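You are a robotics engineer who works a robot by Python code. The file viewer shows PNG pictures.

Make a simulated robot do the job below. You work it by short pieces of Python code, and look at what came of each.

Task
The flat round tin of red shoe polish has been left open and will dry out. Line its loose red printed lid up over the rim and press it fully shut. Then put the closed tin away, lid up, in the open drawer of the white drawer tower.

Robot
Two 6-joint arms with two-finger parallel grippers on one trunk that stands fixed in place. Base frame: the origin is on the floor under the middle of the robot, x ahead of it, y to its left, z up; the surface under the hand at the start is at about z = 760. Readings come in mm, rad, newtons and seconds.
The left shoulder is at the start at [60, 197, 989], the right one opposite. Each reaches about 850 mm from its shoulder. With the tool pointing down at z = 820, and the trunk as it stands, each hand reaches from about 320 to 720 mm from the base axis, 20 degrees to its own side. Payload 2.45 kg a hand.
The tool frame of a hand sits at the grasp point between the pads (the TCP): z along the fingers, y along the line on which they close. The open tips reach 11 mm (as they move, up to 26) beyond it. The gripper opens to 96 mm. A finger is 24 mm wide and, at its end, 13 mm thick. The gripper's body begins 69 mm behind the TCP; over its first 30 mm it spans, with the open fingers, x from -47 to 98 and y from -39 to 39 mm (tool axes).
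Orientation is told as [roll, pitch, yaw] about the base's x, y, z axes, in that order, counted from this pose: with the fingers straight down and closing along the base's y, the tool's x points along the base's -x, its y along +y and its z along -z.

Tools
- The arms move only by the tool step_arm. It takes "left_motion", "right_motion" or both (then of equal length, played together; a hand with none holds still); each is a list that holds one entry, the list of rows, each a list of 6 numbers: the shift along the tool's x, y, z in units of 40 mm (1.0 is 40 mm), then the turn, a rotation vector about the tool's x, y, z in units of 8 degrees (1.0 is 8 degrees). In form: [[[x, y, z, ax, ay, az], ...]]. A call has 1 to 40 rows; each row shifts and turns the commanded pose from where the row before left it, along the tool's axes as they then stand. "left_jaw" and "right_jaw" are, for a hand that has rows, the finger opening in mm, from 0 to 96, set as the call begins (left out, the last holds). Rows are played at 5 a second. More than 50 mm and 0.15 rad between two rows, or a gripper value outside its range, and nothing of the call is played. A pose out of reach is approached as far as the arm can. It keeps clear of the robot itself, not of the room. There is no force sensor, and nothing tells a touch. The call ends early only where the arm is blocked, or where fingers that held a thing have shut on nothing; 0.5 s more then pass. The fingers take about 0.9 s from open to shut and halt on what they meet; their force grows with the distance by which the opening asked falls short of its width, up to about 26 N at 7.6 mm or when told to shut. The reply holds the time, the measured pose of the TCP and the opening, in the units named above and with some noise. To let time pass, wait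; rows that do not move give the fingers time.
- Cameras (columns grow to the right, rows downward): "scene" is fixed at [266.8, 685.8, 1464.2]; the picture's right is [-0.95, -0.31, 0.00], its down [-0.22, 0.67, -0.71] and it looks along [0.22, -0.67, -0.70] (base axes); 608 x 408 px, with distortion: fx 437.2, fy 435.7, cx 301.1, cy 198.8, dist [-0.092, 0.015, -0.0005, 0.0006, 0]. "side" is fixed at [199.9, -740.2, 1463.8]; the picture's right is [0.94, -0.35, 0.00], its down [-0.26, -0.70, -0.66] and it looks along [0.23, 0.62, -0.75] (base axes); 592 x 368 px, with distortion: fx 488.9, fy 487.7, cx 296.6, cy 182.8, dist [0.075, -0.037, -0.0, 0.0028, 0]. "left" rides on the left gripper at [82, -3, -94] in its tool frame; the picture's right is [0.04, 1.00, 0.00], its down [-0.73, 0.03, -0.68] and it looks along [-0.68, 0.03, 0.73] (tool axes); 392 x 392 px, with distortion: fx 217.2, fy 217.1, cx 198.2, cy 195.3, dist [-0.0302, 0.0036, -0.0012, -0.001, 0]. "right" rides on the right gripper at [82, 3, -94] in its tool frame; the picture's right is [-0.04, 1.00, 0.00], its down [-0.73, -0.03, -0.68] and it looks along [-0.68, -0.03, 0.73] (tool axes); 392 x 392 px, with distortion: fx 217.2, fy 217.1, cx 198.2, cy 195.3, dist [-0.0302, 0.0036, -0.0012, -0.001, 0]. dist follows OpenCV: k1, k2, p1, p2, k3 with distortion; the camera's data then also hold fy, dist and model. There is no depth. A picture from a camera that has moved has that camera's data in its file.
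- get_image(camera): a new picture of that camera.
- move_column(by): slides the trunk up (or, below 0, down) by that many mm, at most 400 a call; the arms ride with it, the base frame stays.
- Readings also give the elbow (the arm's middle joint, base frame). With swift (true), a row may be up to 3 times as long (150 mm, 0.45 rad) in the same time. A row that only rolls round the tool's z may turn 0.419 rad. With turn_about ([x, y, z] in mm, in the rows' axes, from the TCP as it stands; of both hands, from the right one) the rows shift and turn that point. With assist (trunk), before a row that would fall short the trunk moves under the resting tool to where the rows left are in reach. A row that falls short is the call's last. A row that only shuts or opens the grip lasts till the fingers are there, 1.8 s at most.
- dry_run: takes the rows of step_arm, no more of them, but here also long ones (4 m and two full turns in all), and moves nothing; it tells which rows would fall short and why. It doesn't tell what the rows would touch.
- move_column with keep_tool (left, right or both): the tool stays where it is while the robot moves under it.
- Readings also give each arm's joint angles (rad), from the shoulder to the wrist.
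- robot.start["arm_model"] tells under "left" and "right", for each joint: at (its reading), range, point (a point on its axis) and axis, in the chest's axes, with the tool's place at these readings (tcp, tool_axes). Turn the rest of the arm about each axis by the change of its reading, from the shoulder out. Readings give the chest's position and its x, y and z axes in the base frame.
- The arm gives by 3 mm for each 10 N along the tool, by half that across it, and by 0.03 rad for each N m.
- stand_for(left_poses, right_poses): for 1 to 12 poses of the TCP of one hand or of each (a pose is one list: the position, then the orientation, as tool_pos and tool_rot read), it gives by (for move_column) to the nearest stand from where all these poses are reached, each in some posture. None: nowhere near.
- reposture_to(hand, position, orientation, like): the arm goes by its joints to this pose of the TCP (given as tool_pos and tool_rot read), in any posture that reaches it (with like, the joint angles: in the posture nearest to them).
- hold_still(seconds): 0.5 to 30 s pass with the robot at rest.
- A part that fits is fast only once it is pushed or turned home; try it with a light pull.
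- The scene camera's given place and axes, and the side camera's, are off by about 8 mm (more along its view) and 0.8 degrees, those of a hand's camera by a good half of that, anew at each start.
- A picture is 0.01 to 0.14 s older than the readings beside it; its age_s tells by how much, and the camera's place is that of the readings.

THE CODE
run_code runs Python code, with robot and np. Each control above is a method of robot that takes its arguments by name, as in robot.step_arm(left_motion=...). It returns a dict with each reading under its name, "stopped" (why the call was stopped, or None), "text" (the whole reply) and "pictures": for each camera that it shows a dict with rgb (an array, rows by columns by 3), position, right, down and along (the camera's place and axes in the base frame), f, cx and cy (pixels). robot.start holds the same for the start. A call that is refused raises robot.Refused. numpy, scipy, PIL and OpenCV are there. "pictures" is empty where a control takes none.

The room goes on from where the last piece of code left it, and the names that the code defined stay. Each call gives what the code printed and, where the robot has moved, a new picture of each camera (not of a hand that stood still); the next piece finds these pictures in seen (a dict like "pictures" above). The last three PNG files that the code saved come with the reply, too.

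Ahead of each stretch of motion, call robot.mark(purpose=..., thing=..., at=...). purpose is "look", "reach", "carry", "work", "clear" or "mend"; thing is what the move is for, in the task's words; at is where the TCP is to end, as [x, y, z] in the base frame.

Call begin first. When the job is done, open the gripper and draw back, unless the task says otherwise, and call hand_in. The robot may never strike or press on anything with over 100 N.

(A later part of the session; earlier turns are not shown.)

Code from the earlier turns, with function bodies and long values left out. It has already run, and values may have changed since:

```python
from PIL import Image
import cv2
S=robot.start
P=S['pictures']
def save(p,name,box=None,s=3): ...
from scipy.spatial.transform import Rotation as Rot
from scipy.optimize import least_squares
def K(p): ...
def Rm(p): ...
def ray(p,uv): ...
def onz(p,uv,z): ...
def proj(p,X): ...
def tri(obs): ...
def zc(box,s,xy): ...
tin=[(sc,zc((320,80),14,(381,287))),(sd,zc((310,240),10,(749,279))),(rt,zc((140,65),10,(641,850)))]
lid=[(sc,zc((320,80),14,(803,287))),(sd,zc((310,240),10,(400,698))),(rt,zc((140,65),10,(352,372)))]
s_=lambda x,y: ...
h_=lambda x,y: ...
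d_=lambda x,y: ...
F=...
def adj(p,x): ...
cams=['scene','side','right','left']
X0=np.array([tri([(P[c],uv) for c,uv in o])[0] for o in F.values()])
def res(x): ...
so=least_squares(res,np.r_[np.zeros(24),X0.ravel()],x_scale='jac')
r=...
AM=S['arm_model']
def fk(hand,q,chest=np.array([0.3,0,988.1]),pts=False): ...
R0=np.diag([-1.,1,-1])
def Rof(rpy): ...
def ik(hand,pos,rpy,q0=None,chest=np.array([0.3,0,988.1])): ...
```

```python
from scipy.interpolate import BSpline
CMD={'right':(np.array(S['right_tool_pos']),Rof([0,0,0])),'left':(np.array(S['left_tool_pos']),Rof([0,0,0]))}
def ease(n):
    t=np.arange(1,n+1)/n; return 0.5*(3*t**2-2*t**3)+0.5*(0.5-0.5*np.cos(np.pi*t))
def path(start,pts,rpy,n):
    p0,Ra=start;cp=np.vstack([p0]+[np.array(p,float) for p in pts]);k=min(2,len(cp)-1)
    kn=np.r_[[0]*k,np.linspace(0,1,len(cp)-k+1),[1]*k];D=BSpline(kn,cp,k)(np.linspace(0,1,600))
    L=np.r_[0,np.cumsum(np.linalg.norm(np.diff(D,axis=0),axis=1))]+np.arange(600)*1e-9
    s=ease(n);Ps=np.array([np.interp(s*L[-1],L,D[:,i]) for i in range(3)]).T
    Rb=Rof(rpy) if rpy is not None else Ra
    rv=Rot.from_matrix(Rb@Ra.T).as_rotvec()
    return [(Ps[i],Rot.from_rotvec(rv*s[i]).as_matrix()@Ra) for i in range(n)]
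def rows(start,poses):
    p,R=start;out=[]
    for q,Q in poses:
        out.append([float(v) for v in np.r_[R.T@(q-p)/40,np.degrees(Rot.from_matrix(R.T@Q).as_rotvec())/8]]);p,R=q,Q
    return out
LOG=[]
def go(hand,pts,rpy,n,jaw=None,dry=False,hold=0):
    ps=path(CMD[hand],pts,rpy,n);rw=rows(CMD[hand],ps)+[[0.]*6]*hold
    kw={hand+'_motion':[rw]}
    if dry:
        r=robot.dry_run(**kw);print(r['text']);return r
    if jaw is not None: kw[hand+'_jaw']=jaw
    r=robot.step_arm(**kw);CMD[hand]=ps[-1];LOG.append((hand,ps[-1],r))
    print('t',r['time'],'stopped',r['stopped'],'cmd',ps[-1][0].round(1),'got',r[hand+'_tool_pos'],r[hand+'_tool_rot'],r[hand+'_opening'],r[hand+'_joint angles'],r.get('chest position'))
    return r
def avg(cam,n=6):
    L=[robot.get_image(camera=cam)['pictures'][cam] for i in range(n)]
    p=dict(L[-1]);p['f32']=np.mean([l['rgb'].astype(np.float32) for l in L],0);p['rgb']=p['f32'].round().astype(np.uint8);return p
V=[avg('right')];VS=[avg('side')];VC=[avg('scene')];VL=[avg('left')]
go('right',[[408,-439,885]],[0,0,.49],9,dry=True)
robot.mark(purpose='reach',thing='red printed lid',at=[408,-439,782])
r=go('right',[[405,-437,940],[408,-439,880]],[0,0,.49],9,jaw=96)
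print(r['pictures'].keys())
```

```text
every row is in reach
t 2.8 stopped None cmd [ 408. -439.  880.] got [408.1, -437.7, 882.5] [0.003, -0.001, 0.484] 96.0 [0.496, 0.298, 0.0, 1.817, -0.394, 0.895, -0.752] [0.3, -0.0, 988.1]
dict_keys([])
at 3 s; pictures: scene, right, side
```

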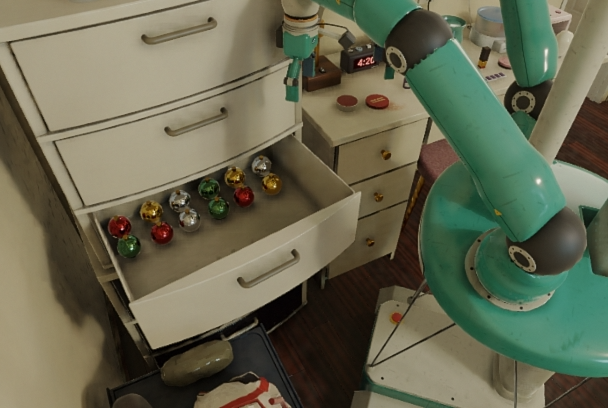

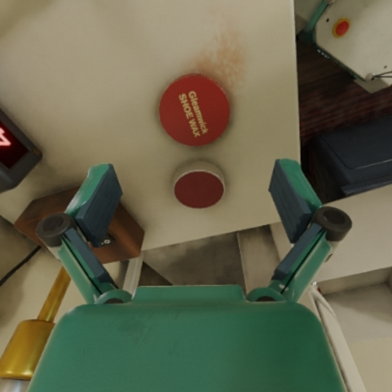

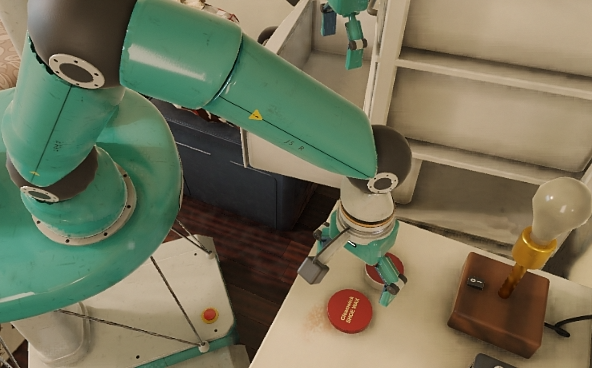

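```python
V.append(avg('right'));VS.append(avg('side'));VC.append(avg('scene'))
print(V[-1]['position'],V[-1]['along'],V[-1]['right'],seen['right']['position'])
print(fk('right',r['right_joint angles'])[0],fk('right',S['right_joint angles'])[0])
from scipy.ndimage import map_coordinates, gaussian_filter1d
def redness(p):
    f=p['f32'] if 'f32' in p else p['rgb'].astype(float)
    return f
def edges(p,c,rad,z,angs=np.arange(0,360,5),w=3.0,ch='g'):
    f=redness(p);out=[]
    img={'g':f[...,1],'rg':-(f[...,0]-1.15*f[...,1]),'r':f[...,0],'-r':-f[...,0]}[ch]
    for a in np.radians(angs):
        d=np.array([np.cos(a),np.sin(a),0]);X=np.array([c[0],c[1],z])+rad*d
        u=proj(p,X)[0];t=proj(p,X+.1*np.array([-d[1],d[0],0]))[0]-u;n=np.array([t[1],-t[0]]);n/=np.linalg.norm(n)
        if n@(proj(p,X+d)[0]-u)<0:n=-n
        s=np.arange(-w-1,w+1,.05);q=u+s[:,None]*n
        v=map_coordinates(img,[q[:,1],q[:,0]],order=3);g=np.gradient(gaussian_filter1d(v,8));g[:20]=-9;g[-20:]=-9
        out.append(q[np.argmax(g)])
    return np.array(out)
def circ(X):
    s=least_squares(lambda x:np.linalg.norm(X[:,:2]-x[:2],axis=1)-x[2],np.r_[X[:,:2].mean(0),30],loss='soft_l1',f_scale=.3)
    return s.x,np.std(s.fun)
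def show(p,name,box,s,sets=()):
    im=Image.fromarray(p['rgb']).crop(box);im=np.array(im.resize((int(im.width*s),int(im.height*s)),Image.BICUBIC))
    for e,col in zip(sets,[(0,255,0),(0,200,255),(255,255,0),(255,0,255),(255,255,255)]):
        for u in e: cv2.circle(im,tuple(int(v) for v in((u+.5-box[:2])*s).round()),2,col,-1)
    Image.fromarray(im).save(name)
E=[]
for p in V:
    cl=np.array([409,-441,34.]);ct=np.array([489,-398,30.])
    for it in range(3):
        el=edges(p,cl,cl[2],768);cl,_=circ(onz(p,el,768));et=edges(p,ct,ct[2],778);ct,_=circ(onz(p,et,778))
    E.append((el,et))
    for dz in(-10,-5,0,5):print(dz,circ(onz(p,el,768+dz)),circ(onz(p,et,778+dz)))
show(V[1],'a.png',(140,60,250,220),8,E[1]);show(V[1],'b.png',(0,0,392,392),3)
```

```text
[ 334.3 -475.3  976.3] [ 0.6114  0.2942 -0.7346] [-0.4314  0.9021  0.0021] [ 334.3 -475.3  976.3]
[ 406.93783888 -438.94648659  884.45864623] [ 369.59820024 -403.2504579  1023.50546926]
-10 (array([ 414.18273882, -440.96054137,   36.41604208]), np.float64(1.6899122962226711)) (array([ 497.15317497, -397.98876489,   30.56961099]), np.float64(0.21794640346426086))
-5 (array([ 412.42630497, -440.37702609,   35.90467308]), np.float64(1.6659758536277056)) (array([ 494.14584264, -398.01068137,   30.12786949]), np.float64(0.21479458875988414))
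0 (array([ 410.66985825, -439.79352427,   35.39330393]), np.float64(1.642042632627716)) (array([ 491.13850777, -398.0325959 ,   29.68612362]), np.float64(0.21164284233906347))
5 (array([ 408.91339851, -439.21003576,   34.88193489]), np.float64(1.6181126296327202)) (array([ 488.13117018, -398.05450846,   29.24437332]), np.float64(0.2084911646848343))
-10 (array([ 416.37553606, -440.1248514 ,   36.02494037]), np.float64(0.8239117387768367)) (array([ 500.55535187, -394.92376654,   31.51620022]), np.float64(0.17454948480918894))
-5 (array([ 414.4943555 , -440.93089347,   35.20103298]), np.float64(0.8047754262512843)) (array([ 496.56472682, -396.85309182,   30.7596277 ]), np.float64(0.17035809384111286))
0 (array([ 412.61317069, -441.73694674,   34.37712401]), np.float64(0.7856383983916495)) (array([ 492.57409359, -398.7824209 ,   30.00305783]), np.float64(0.16616683571308294))
5 (array([ 410.73198156, -442.54301065,   33.55321324]), np.float64(0.766500795355204)) (array([ 488.58345219, -400.71175363,   29.24649066]), np.float64(0.16197570465152478))
at 3 s; pictures: a.png, b.png
```

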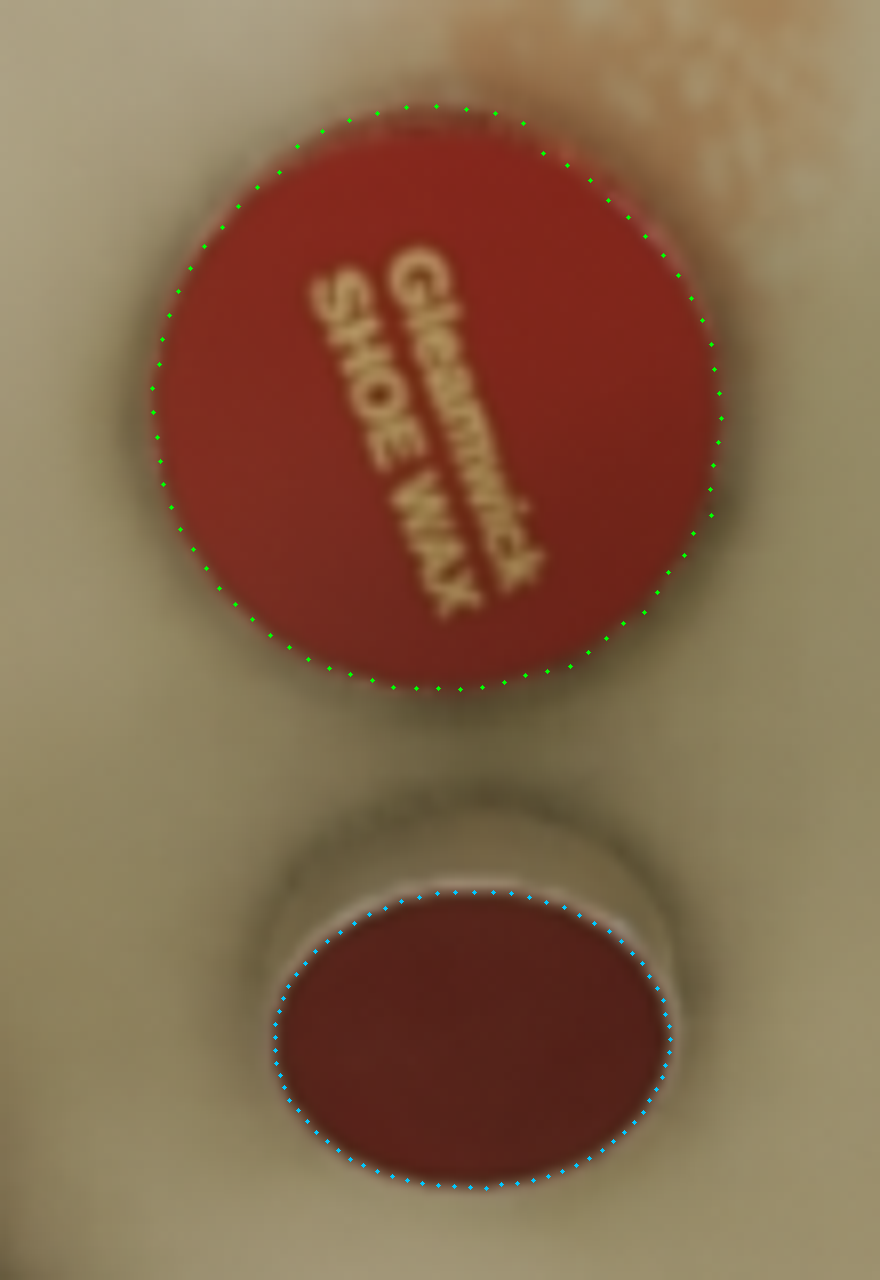

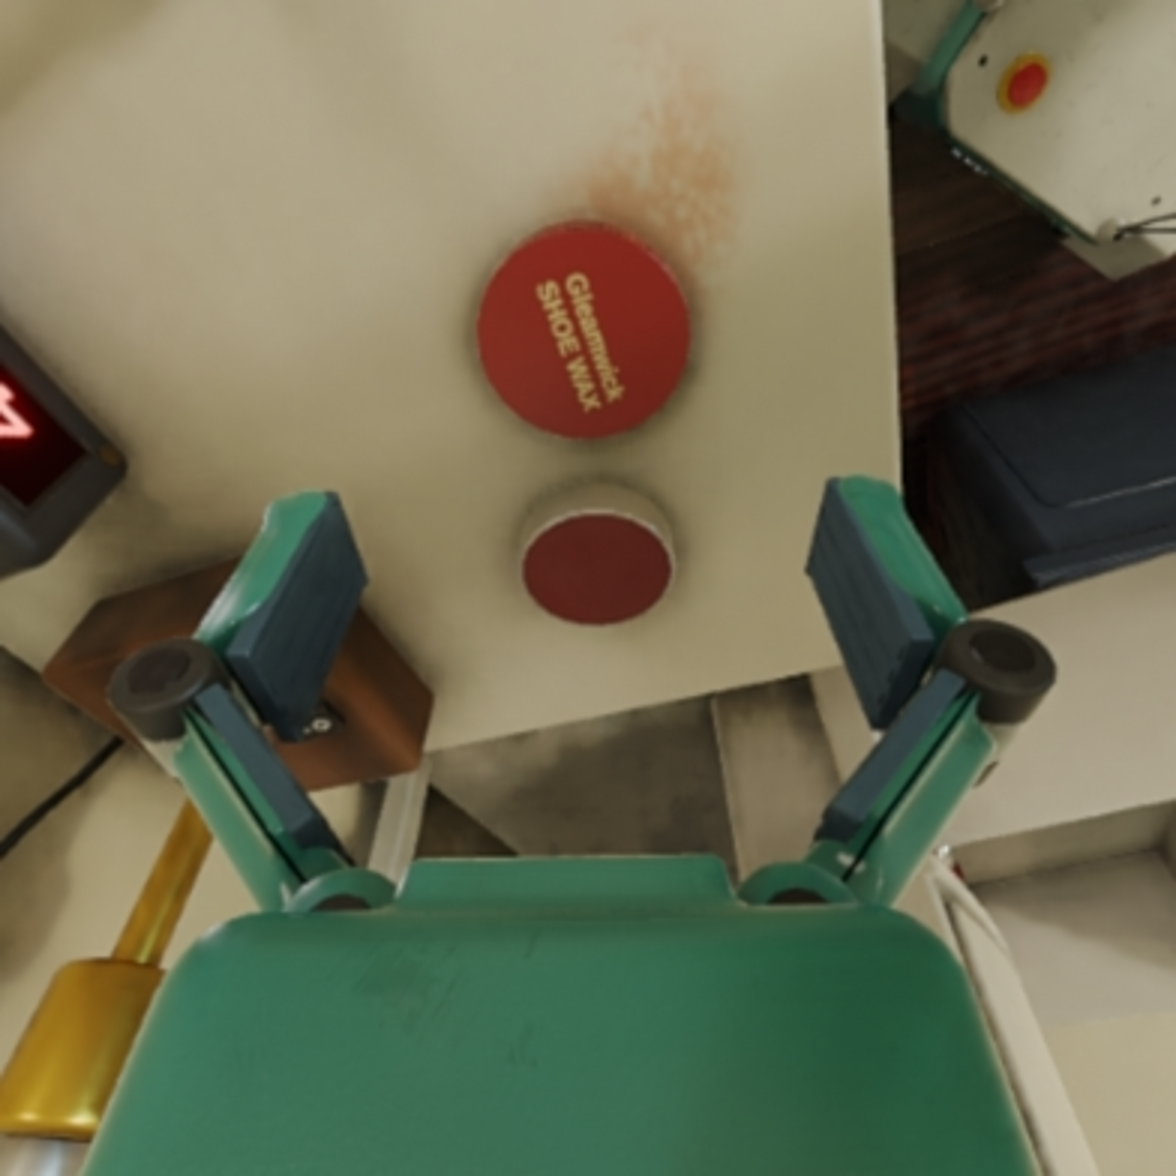

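```python
def tocam(p,pos,rot):
    R=Rof(rot);q=dict(p);q['position']=R.T@(p['position']-np.array(pos))
    for k in('right','down','along'):q[k]=R.T@p[k]
    return q
T0=tocam(V[0],S['right_tool_pos'],S['right_tool_rot']);T1=tocam(V[1],r['right_tool_pos'],r['right_tool_rot'])
for T in(T0,T1):print([T[k].round(4) for k in('position','right','down','along')])
print(proj(T1,[[12,-48,11],[-12,-48,11],[12,48,11],[-12,48,11]]))
pts=proj(T1,[[11,-48,11],[-11,-48,11],[11,48,11],[-11,48,11]])
show(V[0],'a.png',(60,150,140,260),10,[pts]);show(V[1],'b.png',(255,145,335,255),10,[pts]);show(VS[1],'c.png',(300,230,430,345),9)
```

```text
[array([ 81.2929,   4.2   , -92.8188]), array([-4.050e-02,  9.992e-01,  5.000e-04]), array([-0.7337, -0.0295, -0.6787]), array([-0.6782, -0.0278,  0.7343])]
[array([ 82.7257,   1.3412, -93.8792]), array([-3.790e-02,  9.992e-01,  9.000e-04]), array([-0.7347, -0.0272, -0.6779]), array([-0.6773, -0.0263,  0.7352])]
[[118.44902725 164.79096672]
 [128.85390503 195.03486514]
 [284.33184558 159.68693879]
 [275.85273654 190.99775475]]
at 3 s; pictures: a.png, b.png, c.png
```

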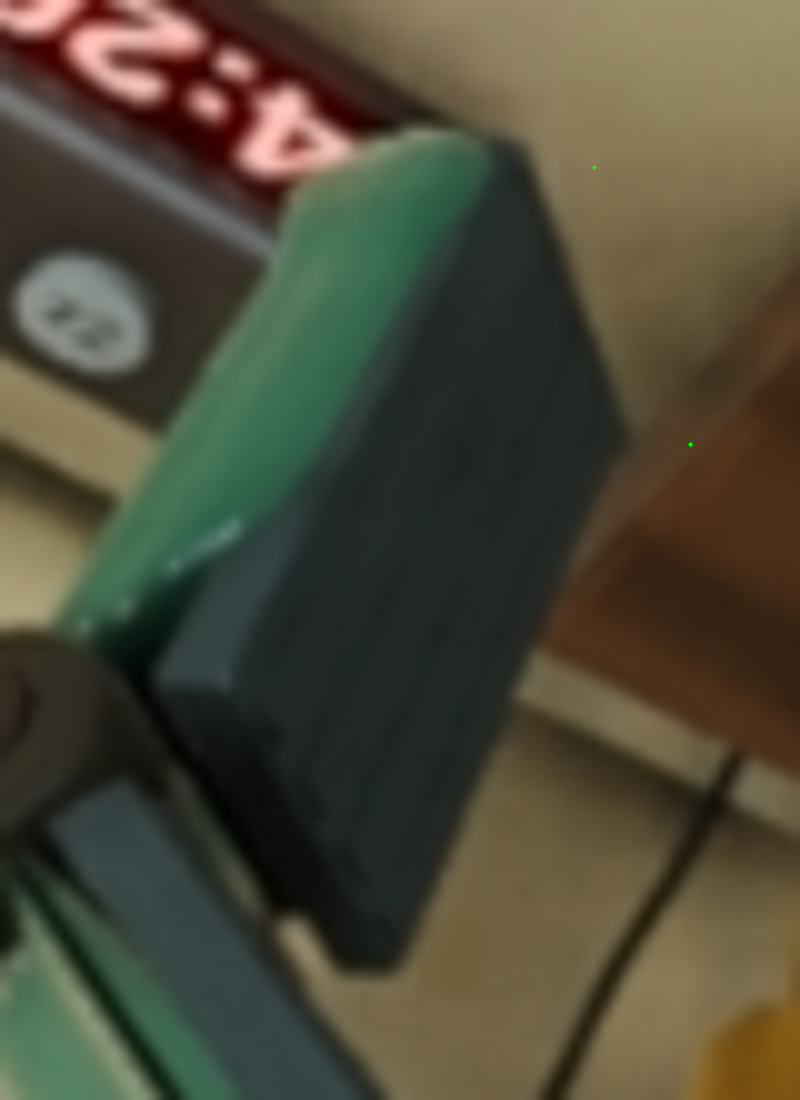

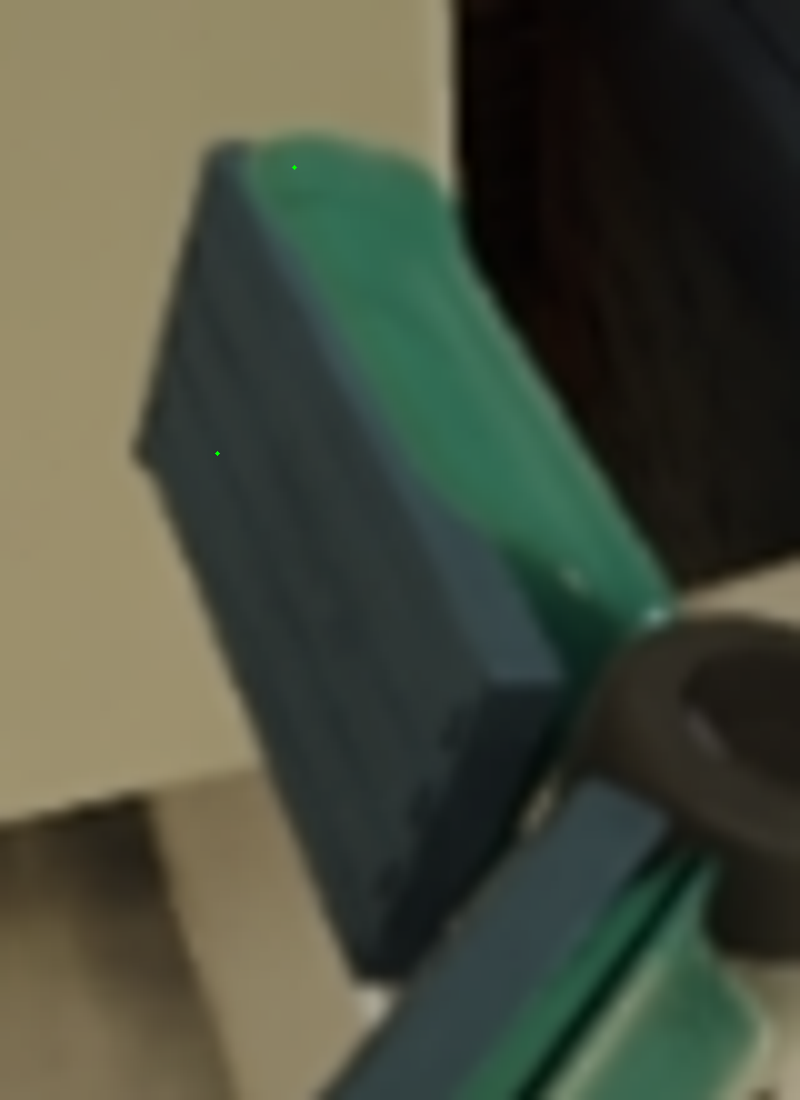

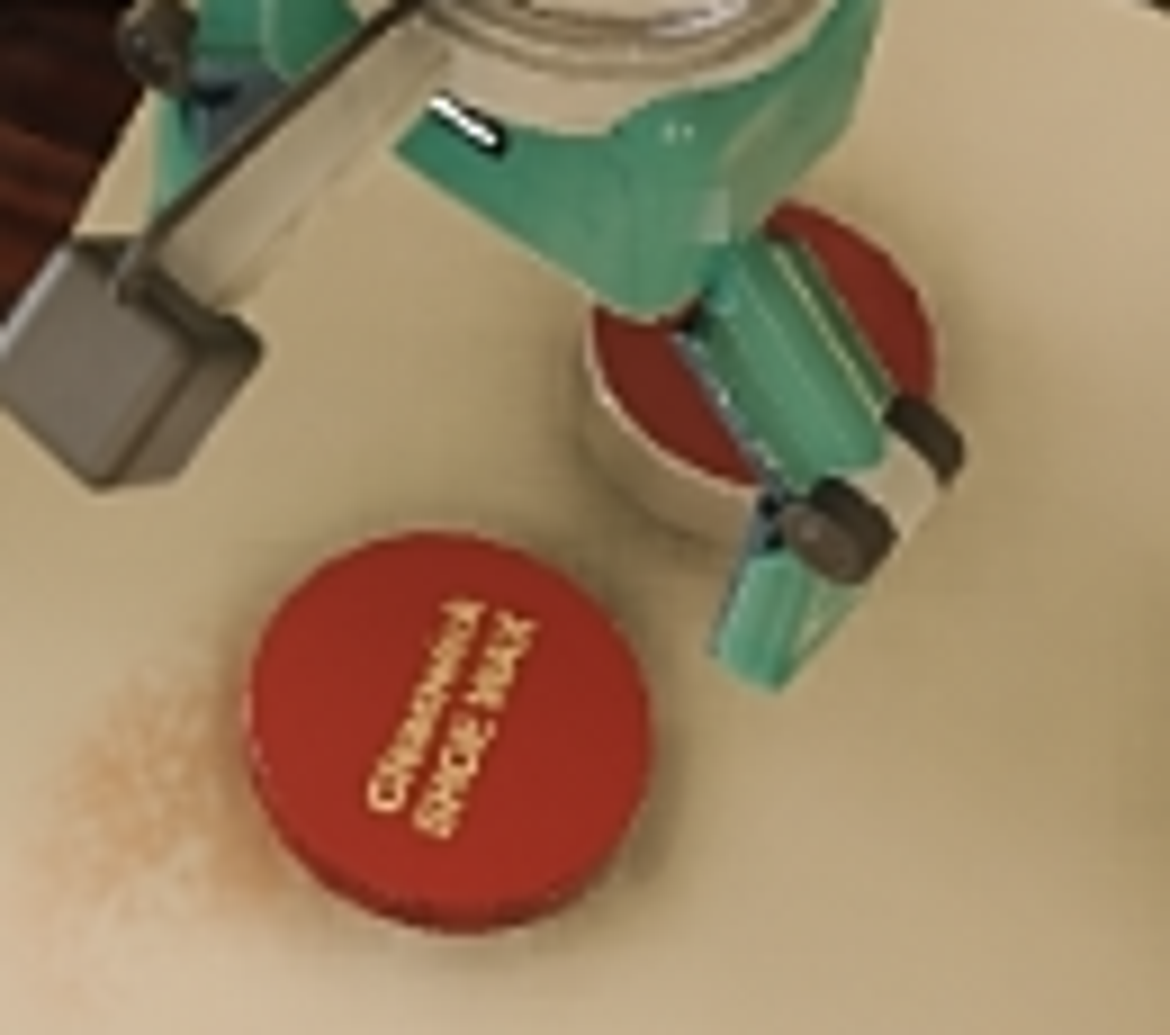

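```python
padL=[zc((60,150),10,u) for u in[(525,143),(632,440),(232,692),(397,972)]]
padR=[zc((255,145),10,u) for u in[(207,148),(133,453),(492,684),(358,980)]]
TN=dict(T1);TN['position']=np.array([82.,3.,-94.])
U,_,Vt=np.linalg.svd((Rm(T0)+Rm(T1))/2);Rn=U@Vt
TN['right'],TN['down'],TN['along']=Rn.T
def world(T,pos,R):
    q=dict(T);q['position']=pos+R@T['position']
    for k in('right','down','along'):q[k]=R@T[k]
    return q
def pose_est(p,rd,hand='right'):
    Rc=Rm(p)@Rn.T;U,_,Vt=np.linalg.svd(Rc);Rc=U@Vt
    Xf,Rf=fk(hand,rd[hand+'_joint angles'])
    Rr=Rof(rd[hand+'_tool_rot']);pc=p['position']-Rc@TN['position']
    e=lambda R:Rot.from_matrix(R@R0.T).as_euler('xyz').round(4)
    print(' read',rd[hand+'_tool_pos'],e(Rr),'cam',pc.round(1),e(Rc),'fk',Xf.round(1),e(Rf))
    return (np.array(rd[hand+'_tool_pos'])+pc)/2,Rot.from_matrix([Rc,Rr]).mean().as_matrix()
PO=[pose_est(V[0],S),pose_est(V[1],r)]
def lid_edges(p,c=(411,-441),z=769):
    cl=np.array([c[0],c[1],33.5]);az=np.degrees(np.arctan2(c[1]-p['position'][1],c[0]-p['position'][0]))
    for it in range(3):
        el=edges(p,cl,cl[2],z,angs=az+np.arange(-110,111,5),w=2.5);cl,sd_=circ(onz(p,el,z))
    return el,cl,sd_
def tin_edges(p,c=(491,-399),z=780,angs=np.arange(0,360,5)):
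    ct=np.array([c[0],c[1],29.7])
    for it in range(3):
        et=edges(p,ct,ct[2],z,angs=angs,w=2.5);ct,sd_=circ(onz(p,et,z))
    return et,ct,sd_
EL=[lid_edges(p)[0] for p in V];ET=[tin_edges(p)[0] for p in V]
def BA():
    n=len(PO)
    def res(x):
        T=adj(TN,x[:6]);w,zt,zb,h=x[6:10];L=x[10:14];Tn=x[14:18]
        r=list(x[:3]/2.7)+list(x[3:6]/np.radians(.3))+[(w-11)/1,(zt-10.8)/.6,(h-48)/.3]
        for sg,pd in((-1,padL),(1,padR)):
            r+=list(((proj(T,[[w,sg*h,zt],[-w,sg*h,zt],[w,sg*h,zb],[-w,sg*h,zb]])-pd)/.6).ravel())
        for i in range(n):
            d=x[18+6*i:24+6*i];r+=list(d[:3]/.6)+list(d[3:]/.0015)
            W=world(T,PO[i][0]+d[:3],Rot.from_rotvec(d[3:]).as_matrix()@PO[i][1])
            for e,c in((EL[i],L),(ET[i],Tn)):
                if e is None: continue
                X=onz(W,e,c[2]);k=np.linalg.norm(W['position']-c[:3])/217
                r+=list((np.linalg.norm(X[:,:2]-c[:2],axis=1)-c[3])/k/.6)
        return np.array(r)
    x0=np.r_[np.zeros(6),11,11,-27,48,411,-441,769,33.5,491,-399,780,29.7,np.zeros(6*n)]
    s=least_squares(res,x0,x_scale='jac');sg=np.sqrt(np.diag(np.linalg.inv(s.jac.T@s.jac)));x=s.x
    print('cost',s.cost,'cam',x[:3].round(2),np.degrees(x[3:6]).round(2),'pad',x[6:10].round(2))
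    print('lid',x[10:14].round(2),sg[10:14].round(2),'tin',x[14:18].round(2),sg[14:18].round(2));print((s.fun[9:25]*.6).round(1));print(x[18:].reshape(-1,6).round(4))
    return x
xb=BA();TC=adj(TN,xb[:6])
```

```text
read [370.3, -403.7, 1021.0] [0.    0.001 0.   ] cam [ 371.1 -402.6 1019.9] [ 0.0002  0.0004 -0.0013] fk [ 369.6 -403.3 1023.5] [-0.0001 -0.0016 -0.0002]
 read [408.1, -437.7, 882.5] [ 0.003 -0.001  0.484] cam [ 408.1 -439.5  882.3] [ 2.800e-03 -4.000e-04  4.853e-01] fk [ 406.9 -438.9  884.5] [ 0.0019 -0.0018  0.4841]
cost 93.60037669424182 cam [-0.94  1.54 -1.23] [-0.38  0.44 -0.42] pad [ 11.2   10.86 -31.51  48.  ]
lid [ 415.08 -435.75  752.61   37.34] [1.22 0.79 2.98 0.44] tin [ 493.02 -392.94  773.26   30.42] [1.54 1.   2.31 0.26]
[-0.9  0.3 -1.3 -0.8  0.6 -0.2  1.1  1.   1.  -0.2  1.2 -1.2 -1.  -0.1
 -0.7  0.8]
[[ 5.288e-01  2.165e-01  5.140e-02  8.000e-04 -1.600e-03 -4.000e-04]
 [-5.288e-01 -2.165e-01 -5.140e-02 -7.000e-04  1.100e-03  6.000e-04]]
at 3 s; pictures: none, as the robot has not moved
```

```python
o0=lid_edges(V[0],(408.5,-441),769);o1=lid_edges(V[1],(412,-442),769);print(o0[1:],o1[1:])
show(V[0],'a.png',(140,65,240,175),10,[EL[0],o0[0],ET[0]])
EL=[o0[0],o1[0]]
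xb=BA();TC=adj(TN,xb[:6])
```

```text
(array([ 409.6329157 , -438.91982306,   36.09874185]), np.float64(1.511582969070943)) (array([ 412.35658208, -441.75256991,   34.12455537]), np.float64(0.29185613659764154))
cost 94.89326211685959 cam [-0.94  1.52 -1.24] [-0.38  0.44 -0.43] pad [ 11.2   10.86 -31.51  48.  ]
lid [ 415.11 -435.71  752.42   37.39] [1.23 0.79 2.98 0.44] tin [ 493.08 -392.9   773.14   30.43] [1.54 1.   2.32 0.26]
[-0.9  0.3 -1.3 -0.8  0.6 -0.2  1.1  1.   1.  -0.2  1.2 -1.2 -1.  -0.1
 -0.7  0.8]
[[ 5.350e-01  2.265e-01  4.800e-02  9.000e-04 -1.600e-03 -5.000e-04]
 [-5.350e-01 -2.265e-01 -4.800e-02 -8.000e-04  1.200e-03  6.000e-04]]
at 3 s; pictures: a.png
```

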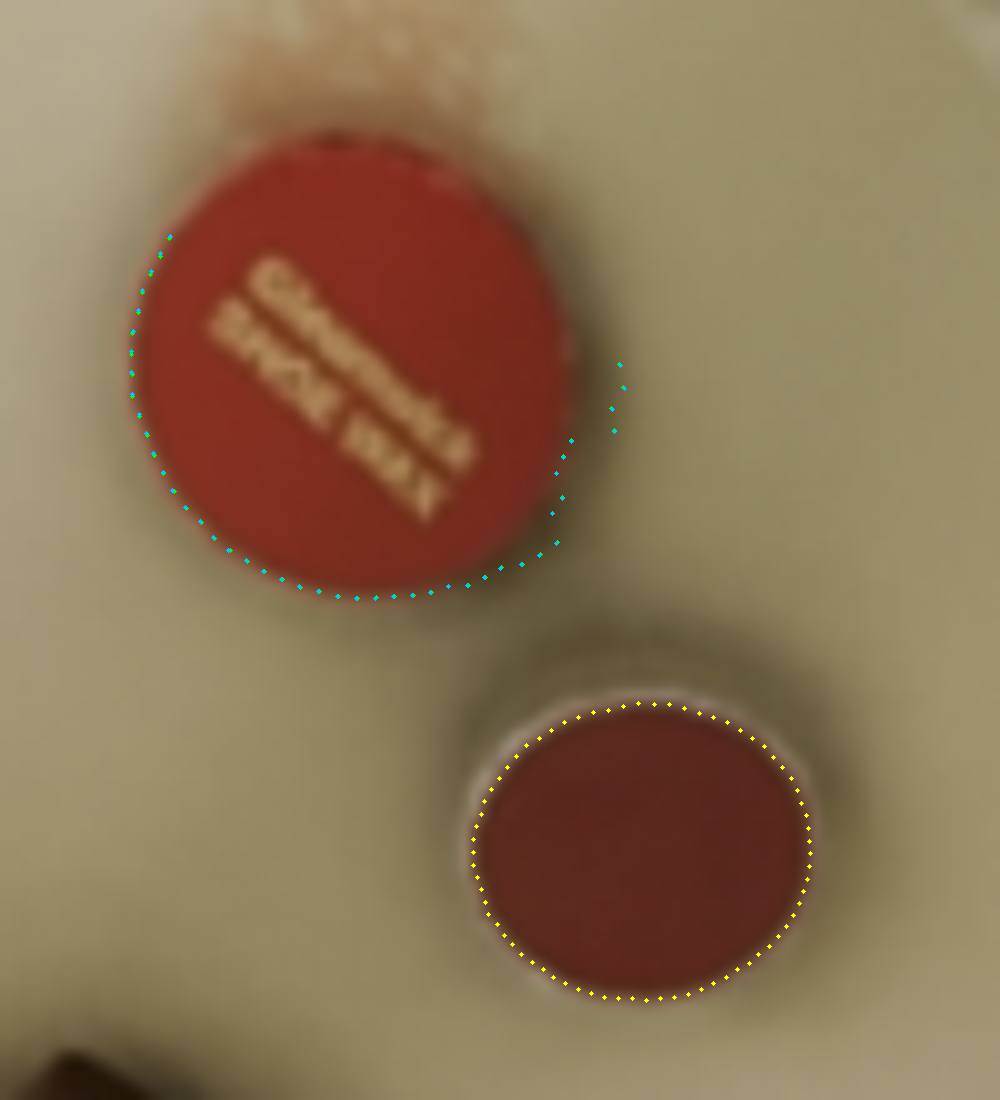

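```python
def lid_edges(p,c=(411,-441),z=769,angs=np.arange(-100,101,5),ch='rg'):
    cl=np.array([c[0],c[1],33.8]);az=np.degrees(np.arctan2(c[1]-p['position'][1],c[0]-p['position'][0]))
    for it in range(3):
        el=edges(p,cl,cl[2],z,angs=az+angs,w=2.5,ch=ch);cl,sd_=circ(onz(p,el,z))
    return el,cl,sd_
o0=lid_edges(V[0],(408.5,-441),769);o1=lid_edges(V[1],(412,-442),769);print(o0[1:],o1[1:])
EL=[o0[0],o1[0]]
xb=BA();TC=adj(TN,xb[:6])
```

```text
(array([ 410.68837561, -441.04297248,   34.07888944]), np.float64(0.09996255195188938)) (array([ 412.29617677, -441.83763574,   34.13823346]), np.float64(0.09335502323887519))
cost 25.432850979750924 cam [-0.98  2.21 -0.83] [-0.15  0.34 -0.24] pad [ 11.18  10.84 -31.38  47.93]
lid [ 409.51 -438.33  771.08   33.85] [1.2  0.74 2.9  0.44] tin [ 489.89 -395.03  778.57   29.74] [1.55 0.99 2.31 0.27]
[-0.9  0.3 -1.2 -0.8  0.4 -0.3  1.2  0.9  1.2 -0.2  1.5 -1.2 -1.2  0.1
 -0.8  0.9]
[[ 2.479e-01 -2.719e-01  2.232e-01 -6.000e-04 -6.000e-04  2.000e-04]
 [-2.479e-01  2.719e-01 -2.232e-01  4.000e-04  3.000e-04 -2.000e-04]]
at 3 s; pictures: none, as the robot has not moved
```

```python
robot.mark(purpose='reach',thing='red printed lid',at=[409.5,-438.3,782])
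r=go('right',[[409.5,-438.3,802]],[0,0,.49],6,jaw=80)
V.append(avg('right'));VS.append(avg('side'));VC.append(avg('scene'))
PO.append(pose_est(V[-1],r))
W=world(TC,*PO[-1]);W.update(rgb=V[-1]['rgb'],f32=V[-1]['f32'])
o=lid_edges(W,(409.5,-438.3),770);t=tin_edges(W,(489.9,-395),778.6);print(o[1:],t[1:])
show(V[-1],'a.png',(70,90,330,300),5,[o[0],t[0]])
```

```text
t 4.4 stopped None cmd [ 409.5 -438.3  802. ] got [408.9, -438.3, 803.6] [0.003, -0.001, 0.484] 80.0 [0.55, 0.447, 0.0, 1.873, -0.473, 0.693, -0.689] [0.3, -0.0, 988.1]
 read [408.9, -438.3, 803.6] [ 0.003 -0.001  0.484] cam [ 410.2 -438.4  803.4] [ 0.0045 -0.0012  0.4865] fk [ 408.8 -438.2  805.9] [ 3.300e-03 -1.000e-04  4.868e-01]
(array([ 409.52868791, -438.7081377 ,   33.5096653 ]), np.float64(0.10413350615189824)) (array([ 487.93269008, -396.24608141,   29.40299963]), np.float64(0.1432079000090423))
at 4 s; pictures: scene, right, side, a.png
```

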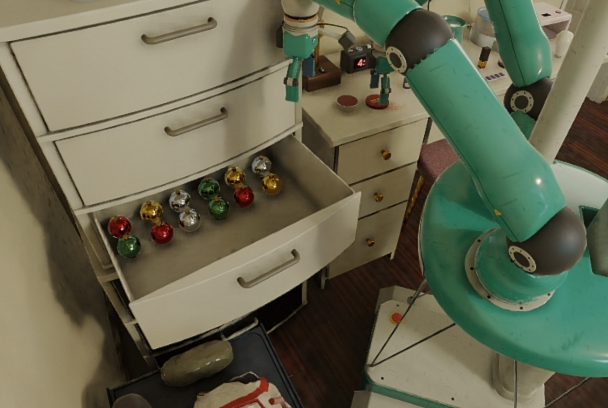

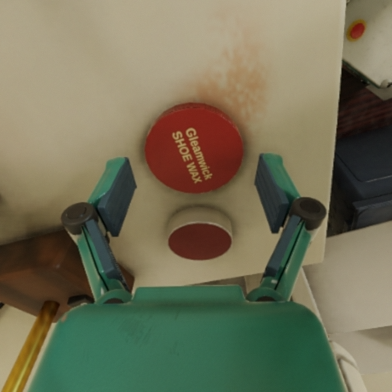

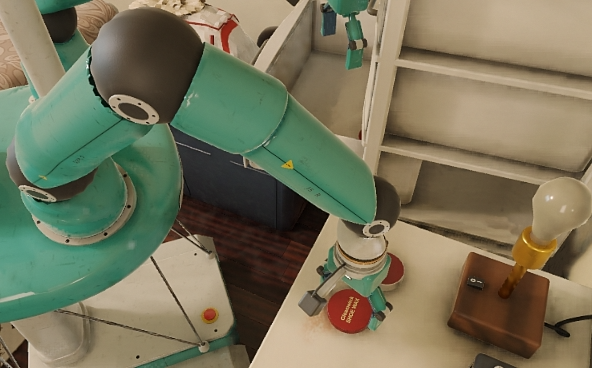

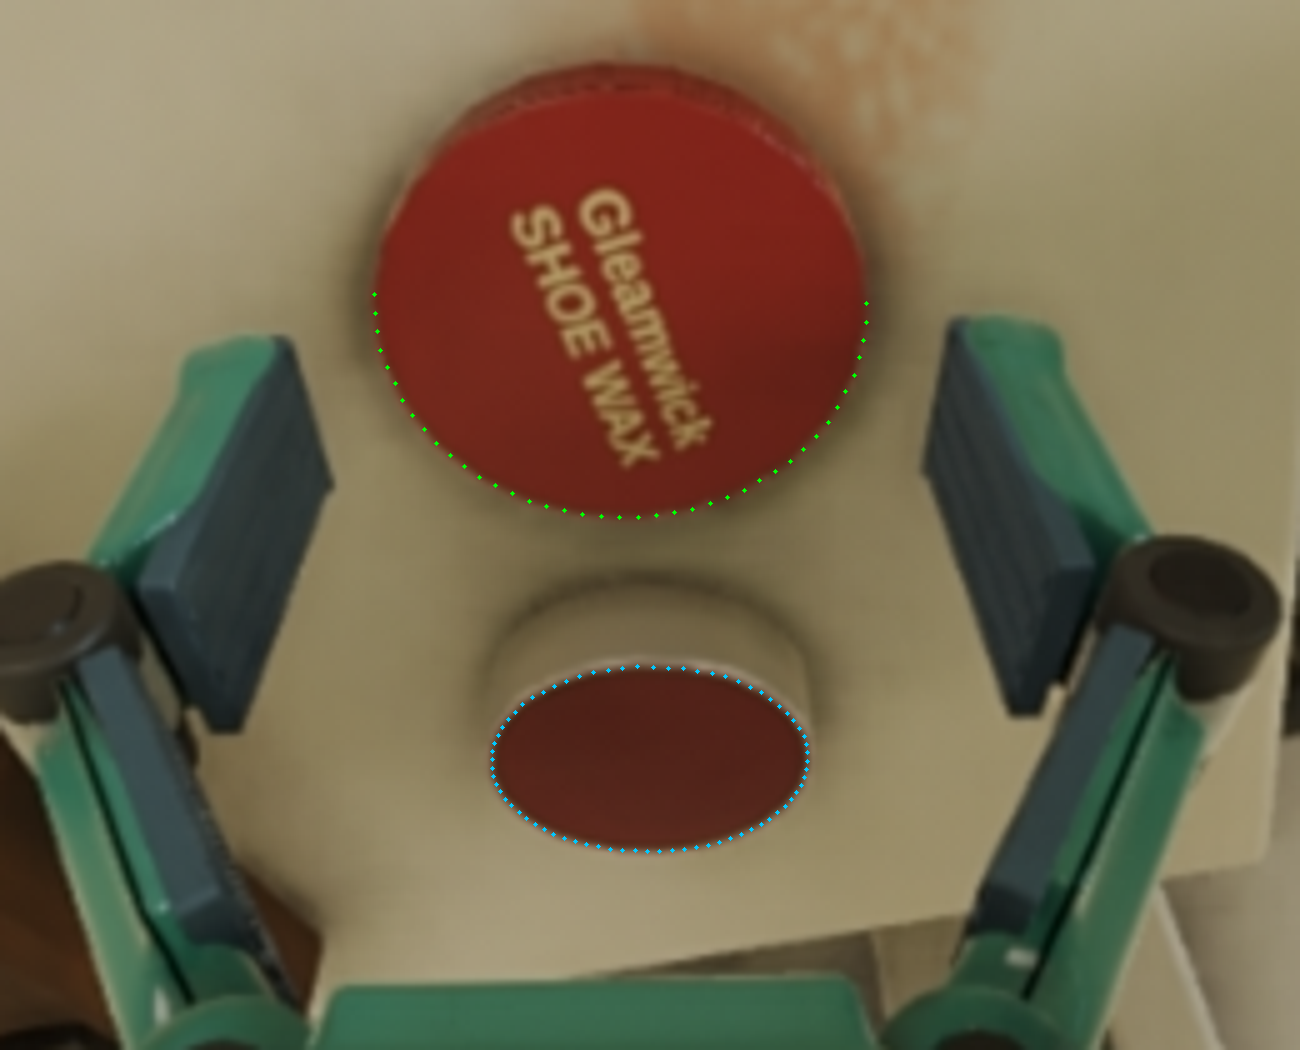

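```python
EL.append(o[0]);ET.append(t[0])
xb=BA();TC=adj(TN,xb[:6])
def Wi(i):
    d=xb[18+6*i:24+6*i];W=world(TC,PO[i][0]+d[:3],Rot.from_rotvec(d[3:]).as_matrix()@PO[i][1]);W.update(rgb=V[i]['rgb'],f32=V[i]['f32']);return W
W=Wi(2)
pl=[zc((70,90),5,u) for u in[(291,338),(335,487),(168,590),(240,731)]];pr=[zc((70,90),5,u) for u in[(949,319),(920,470),(1060,570),(1008,715)]]
def padfit(pl,pr):
    def f(x):
        h,dz=x;w,zt,zb=xb[6:9]
        return np.concatenate([(proj(TC,[[w,sg*h,zt+dz],[-w,sg*h,zt+dz],[w,sg*h,zb+dz],[-w,sg*h,zb+dz]])-pd).ravel() for sg,pd in((-1,pl),(1,pr))])
    s=least_squares(f,[40,5]);print('pad',s.x,s.fun.round(1))
padfit(pl,pr)
def ring(c,r,z,n=90):
    a=np.linspace(0,2*np.pi,n,endpoint=False);return np.c_[c[0]+r*np.cos(a),c[1]+r*np.sin(a),np.full(n,z)]
L=xb[10:14];Tn=xb[14:18]
for z in range(754,766,1):
    print(z,np.linalg.norm(onz(W,zc((70,90),5,(618,63)),z)[0,:2]-L[:2]).round(1),np.linalg.norm(onz(W,zc((70,90),5,(648,581)),z)[0,:2]-Tn[:2]).round(1))
show(V[2],'a.png',(135,95,255,270),8,[proj(W,ring(L,L[3],L[2])),proj(W,ring(L,L[3],760)),proj(W,ring(Tn,31.5,Tn[2])),proj(W,ring(Tn,31.5,760))])
show(VC[2],'b.png',(325,50,405,125),12)
```

```text
cost 30.372461917007247 cam [-0.83  2.14 -0.87] [-0.17  0.3  -0.26] pad [ 11.2   10.84 -31.4   47.97]
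lid [ 410.53 -438.19  768.56   34.08] [0.83 0.54 1.57 0.26] tin [ 491.26 -394.54  776.5    30.03] [1.07 0.73 1.41 0.18]
[-0.9  0.3 -1.2 -0.8  0.5 -0.3  1.2  0.9  1.2 -0.2  1.5 -1.2 -1.2  0.1
 -0.8  0.9]
[[ 1.705e-01 -5.230e-02  2.716e-01 -2.000e-04 -6.000e-04  2.000e-04]
 [-2.175e-01 -9.700e-03 -6.103e-01  1.000e-04  4.000e-04  1.000e-04]
 [ 4.700e-02  6.190e-02  3.386e-01  1.000e-04 -2.000e-04 -3.000e-04]]
pad [40.26304862  6.55467203] [-0.9  0.4 -1.2 -1.   1.8 -0.1  1.1  1.2  1.3  0.1  1.8 -1.  -1.  -0.6
 -0.1  0.9]
754 32.0 28.2
755 32.4 29.3
756 32.7 30.3
757 33.1 31.3
758 33.4 32.3
759 33.8 33.3
760 34.1 34.3
761 34.5 35.3
762 34.8 36.3
763 35.2 37.3
764 35.5 38.3
765 35.9 39.3
at 4 s; pictures: a.png, b.png
```

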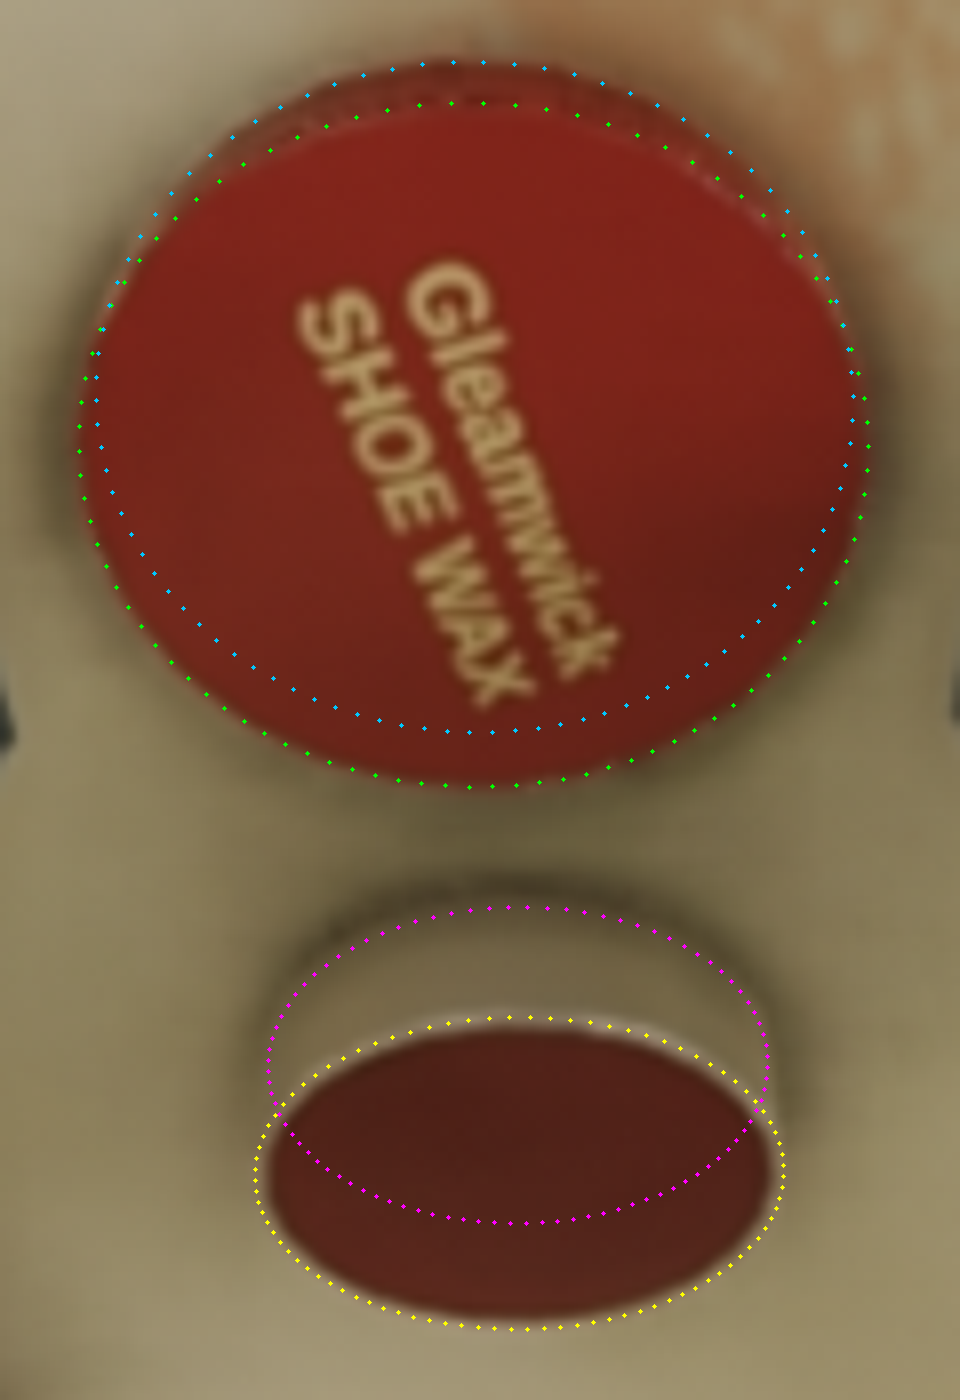

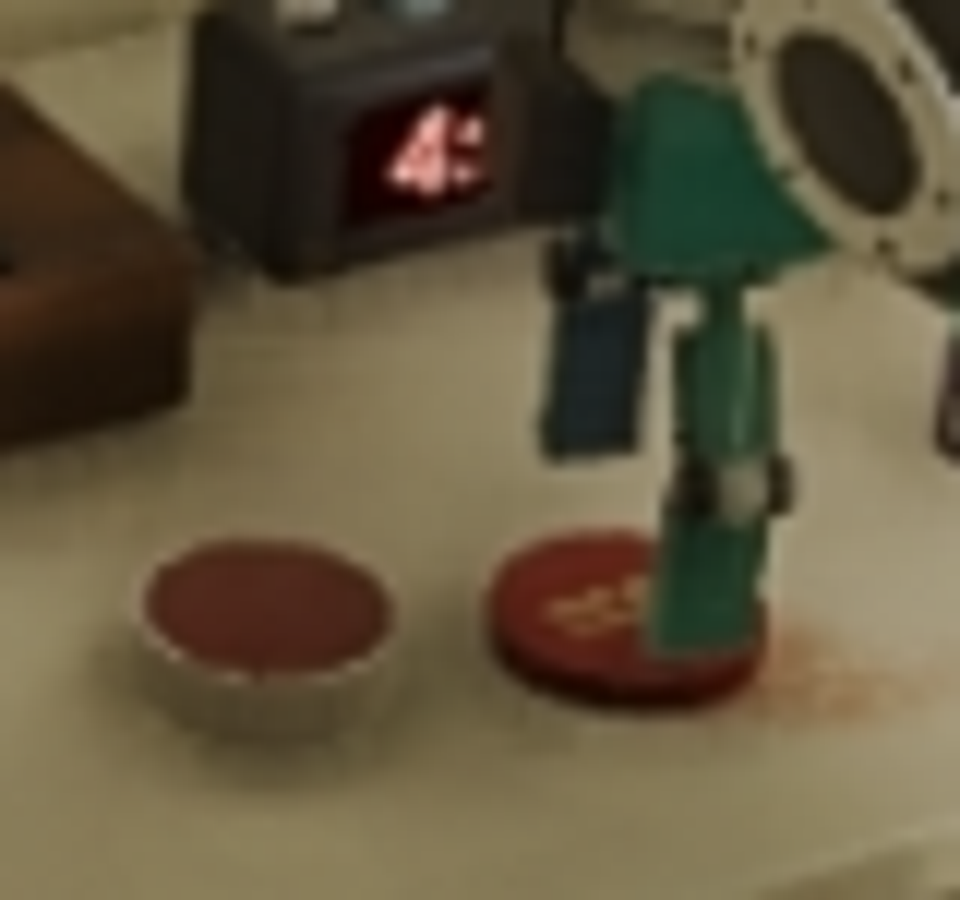

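```python
robot.mark(purpose='reach',thing='red printed lid',at=[410.3,-438.3,781.5])
r=go('right',[[410.3,-438.3,780.2]],[0,0,.49],4)
V.append(avg('right',3));PO.append(pose_est(V[-1],r))
r=robot.step_arm(right_motion=[[[0]*6]],right_jaw=58);print(r['text'])
G=avg('right');PG=pose_est(G,r)
W=world(TC,*PO[-1]);W.update(rgb=V[-1]['rgb'],f32=V[-1]['f32'])
o=lid_edges(W,L[:2],L[2]);t=tin_edges(W,Tn[:2],Tn[2]);print(o[1:],t[1:])
WG=world(TC,*PG);WG.update(rgb=G['rgb'],f32=G['f32'])
og=lid_edges(WG,L[:2],L[2]);tg=tin_edges(WG,Tn[:2],Tn[2]);print(og[1:],tg[1:])
show(G,'a.png',(70,90,330,300),5,[og[0],tg[0]])
```

```text
t 5.5 stopped None cmd [ 410.3 -438.3  780.2] got [410.3, -438.4, 783.5] [0.003, 0.001, 0.484] 80.0 [0.565, 0.494, 0.0, 1.878, -0.501, 0.642, -0.665] [0.4, -0.0, 988.1]
 read [410.3, -438.4, 783.5] [0.003 0.001 0.484] cam [ 410.1 -437.4  781. ] [0.0056 0.0007 0.4851] fk [ 409.1 -438.   784.1] [ 0.004  -0.0007  0.4857]
time: 6.5
left_tool_pos: [531.9, -80.5, 998.2]
left_tool_rot: [0.0, 0.002, -0.001]
left_opening: 96.0
left_joint angles: [-0.628, 0.974, 0.0, 0.848, -0.281, 1.534, 0.668]
left_elbow: [300.3, 89.8, 1200.4]
right_tool_pos: [409.9, -437.9, 783.5]
right_tool_rot: [0.003, 0.001, 0.484]
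right_opening: 69.6
right_joint angles: [0.564, 0.492, 0.0, 1.88, -0.504, 0.641, -0.661]
right_elbow: [219.8, -390.5, 1214.3]
right joints allow a turn about the tool's z of: [3.665, -2.269]
trunk travel left (down, up): [-464.0, 126.0]
chest position: [0.3, -0.0, 988.1]
chest axes: [[1.0, -0.0001, -0.0006], [0.0001, 1.0, 0.0], [0.0006, 0.0, 1.0]]
 read [409.9, -437.9, 783.5] [0.003 0.001 0.484] cam [ 410.3 -437.4  781.8] [ 4.50e-03 -1.00e-04  4.85e-01] fk [ 409.1 -438.   784.6] [ 0.0018 -0.0006  0.4851]
(array([ 410.71941818, -438.02028604,   33.99328772]), np.float64(0.11258555130272596)) (array([ 491.12062587, -394.46394704,   29.98881627]), np.float64(0.1743808206343793))
(array([ 411.23628469, -437.09603712,   34.01710174]), np.float64(0.12742457048644462)) (array([ 492.15236366, -394.33736195,   30.13021551]), np.float64(0.16528362870729882))
at 6 s; pictures: scene, right, side, a.png
```

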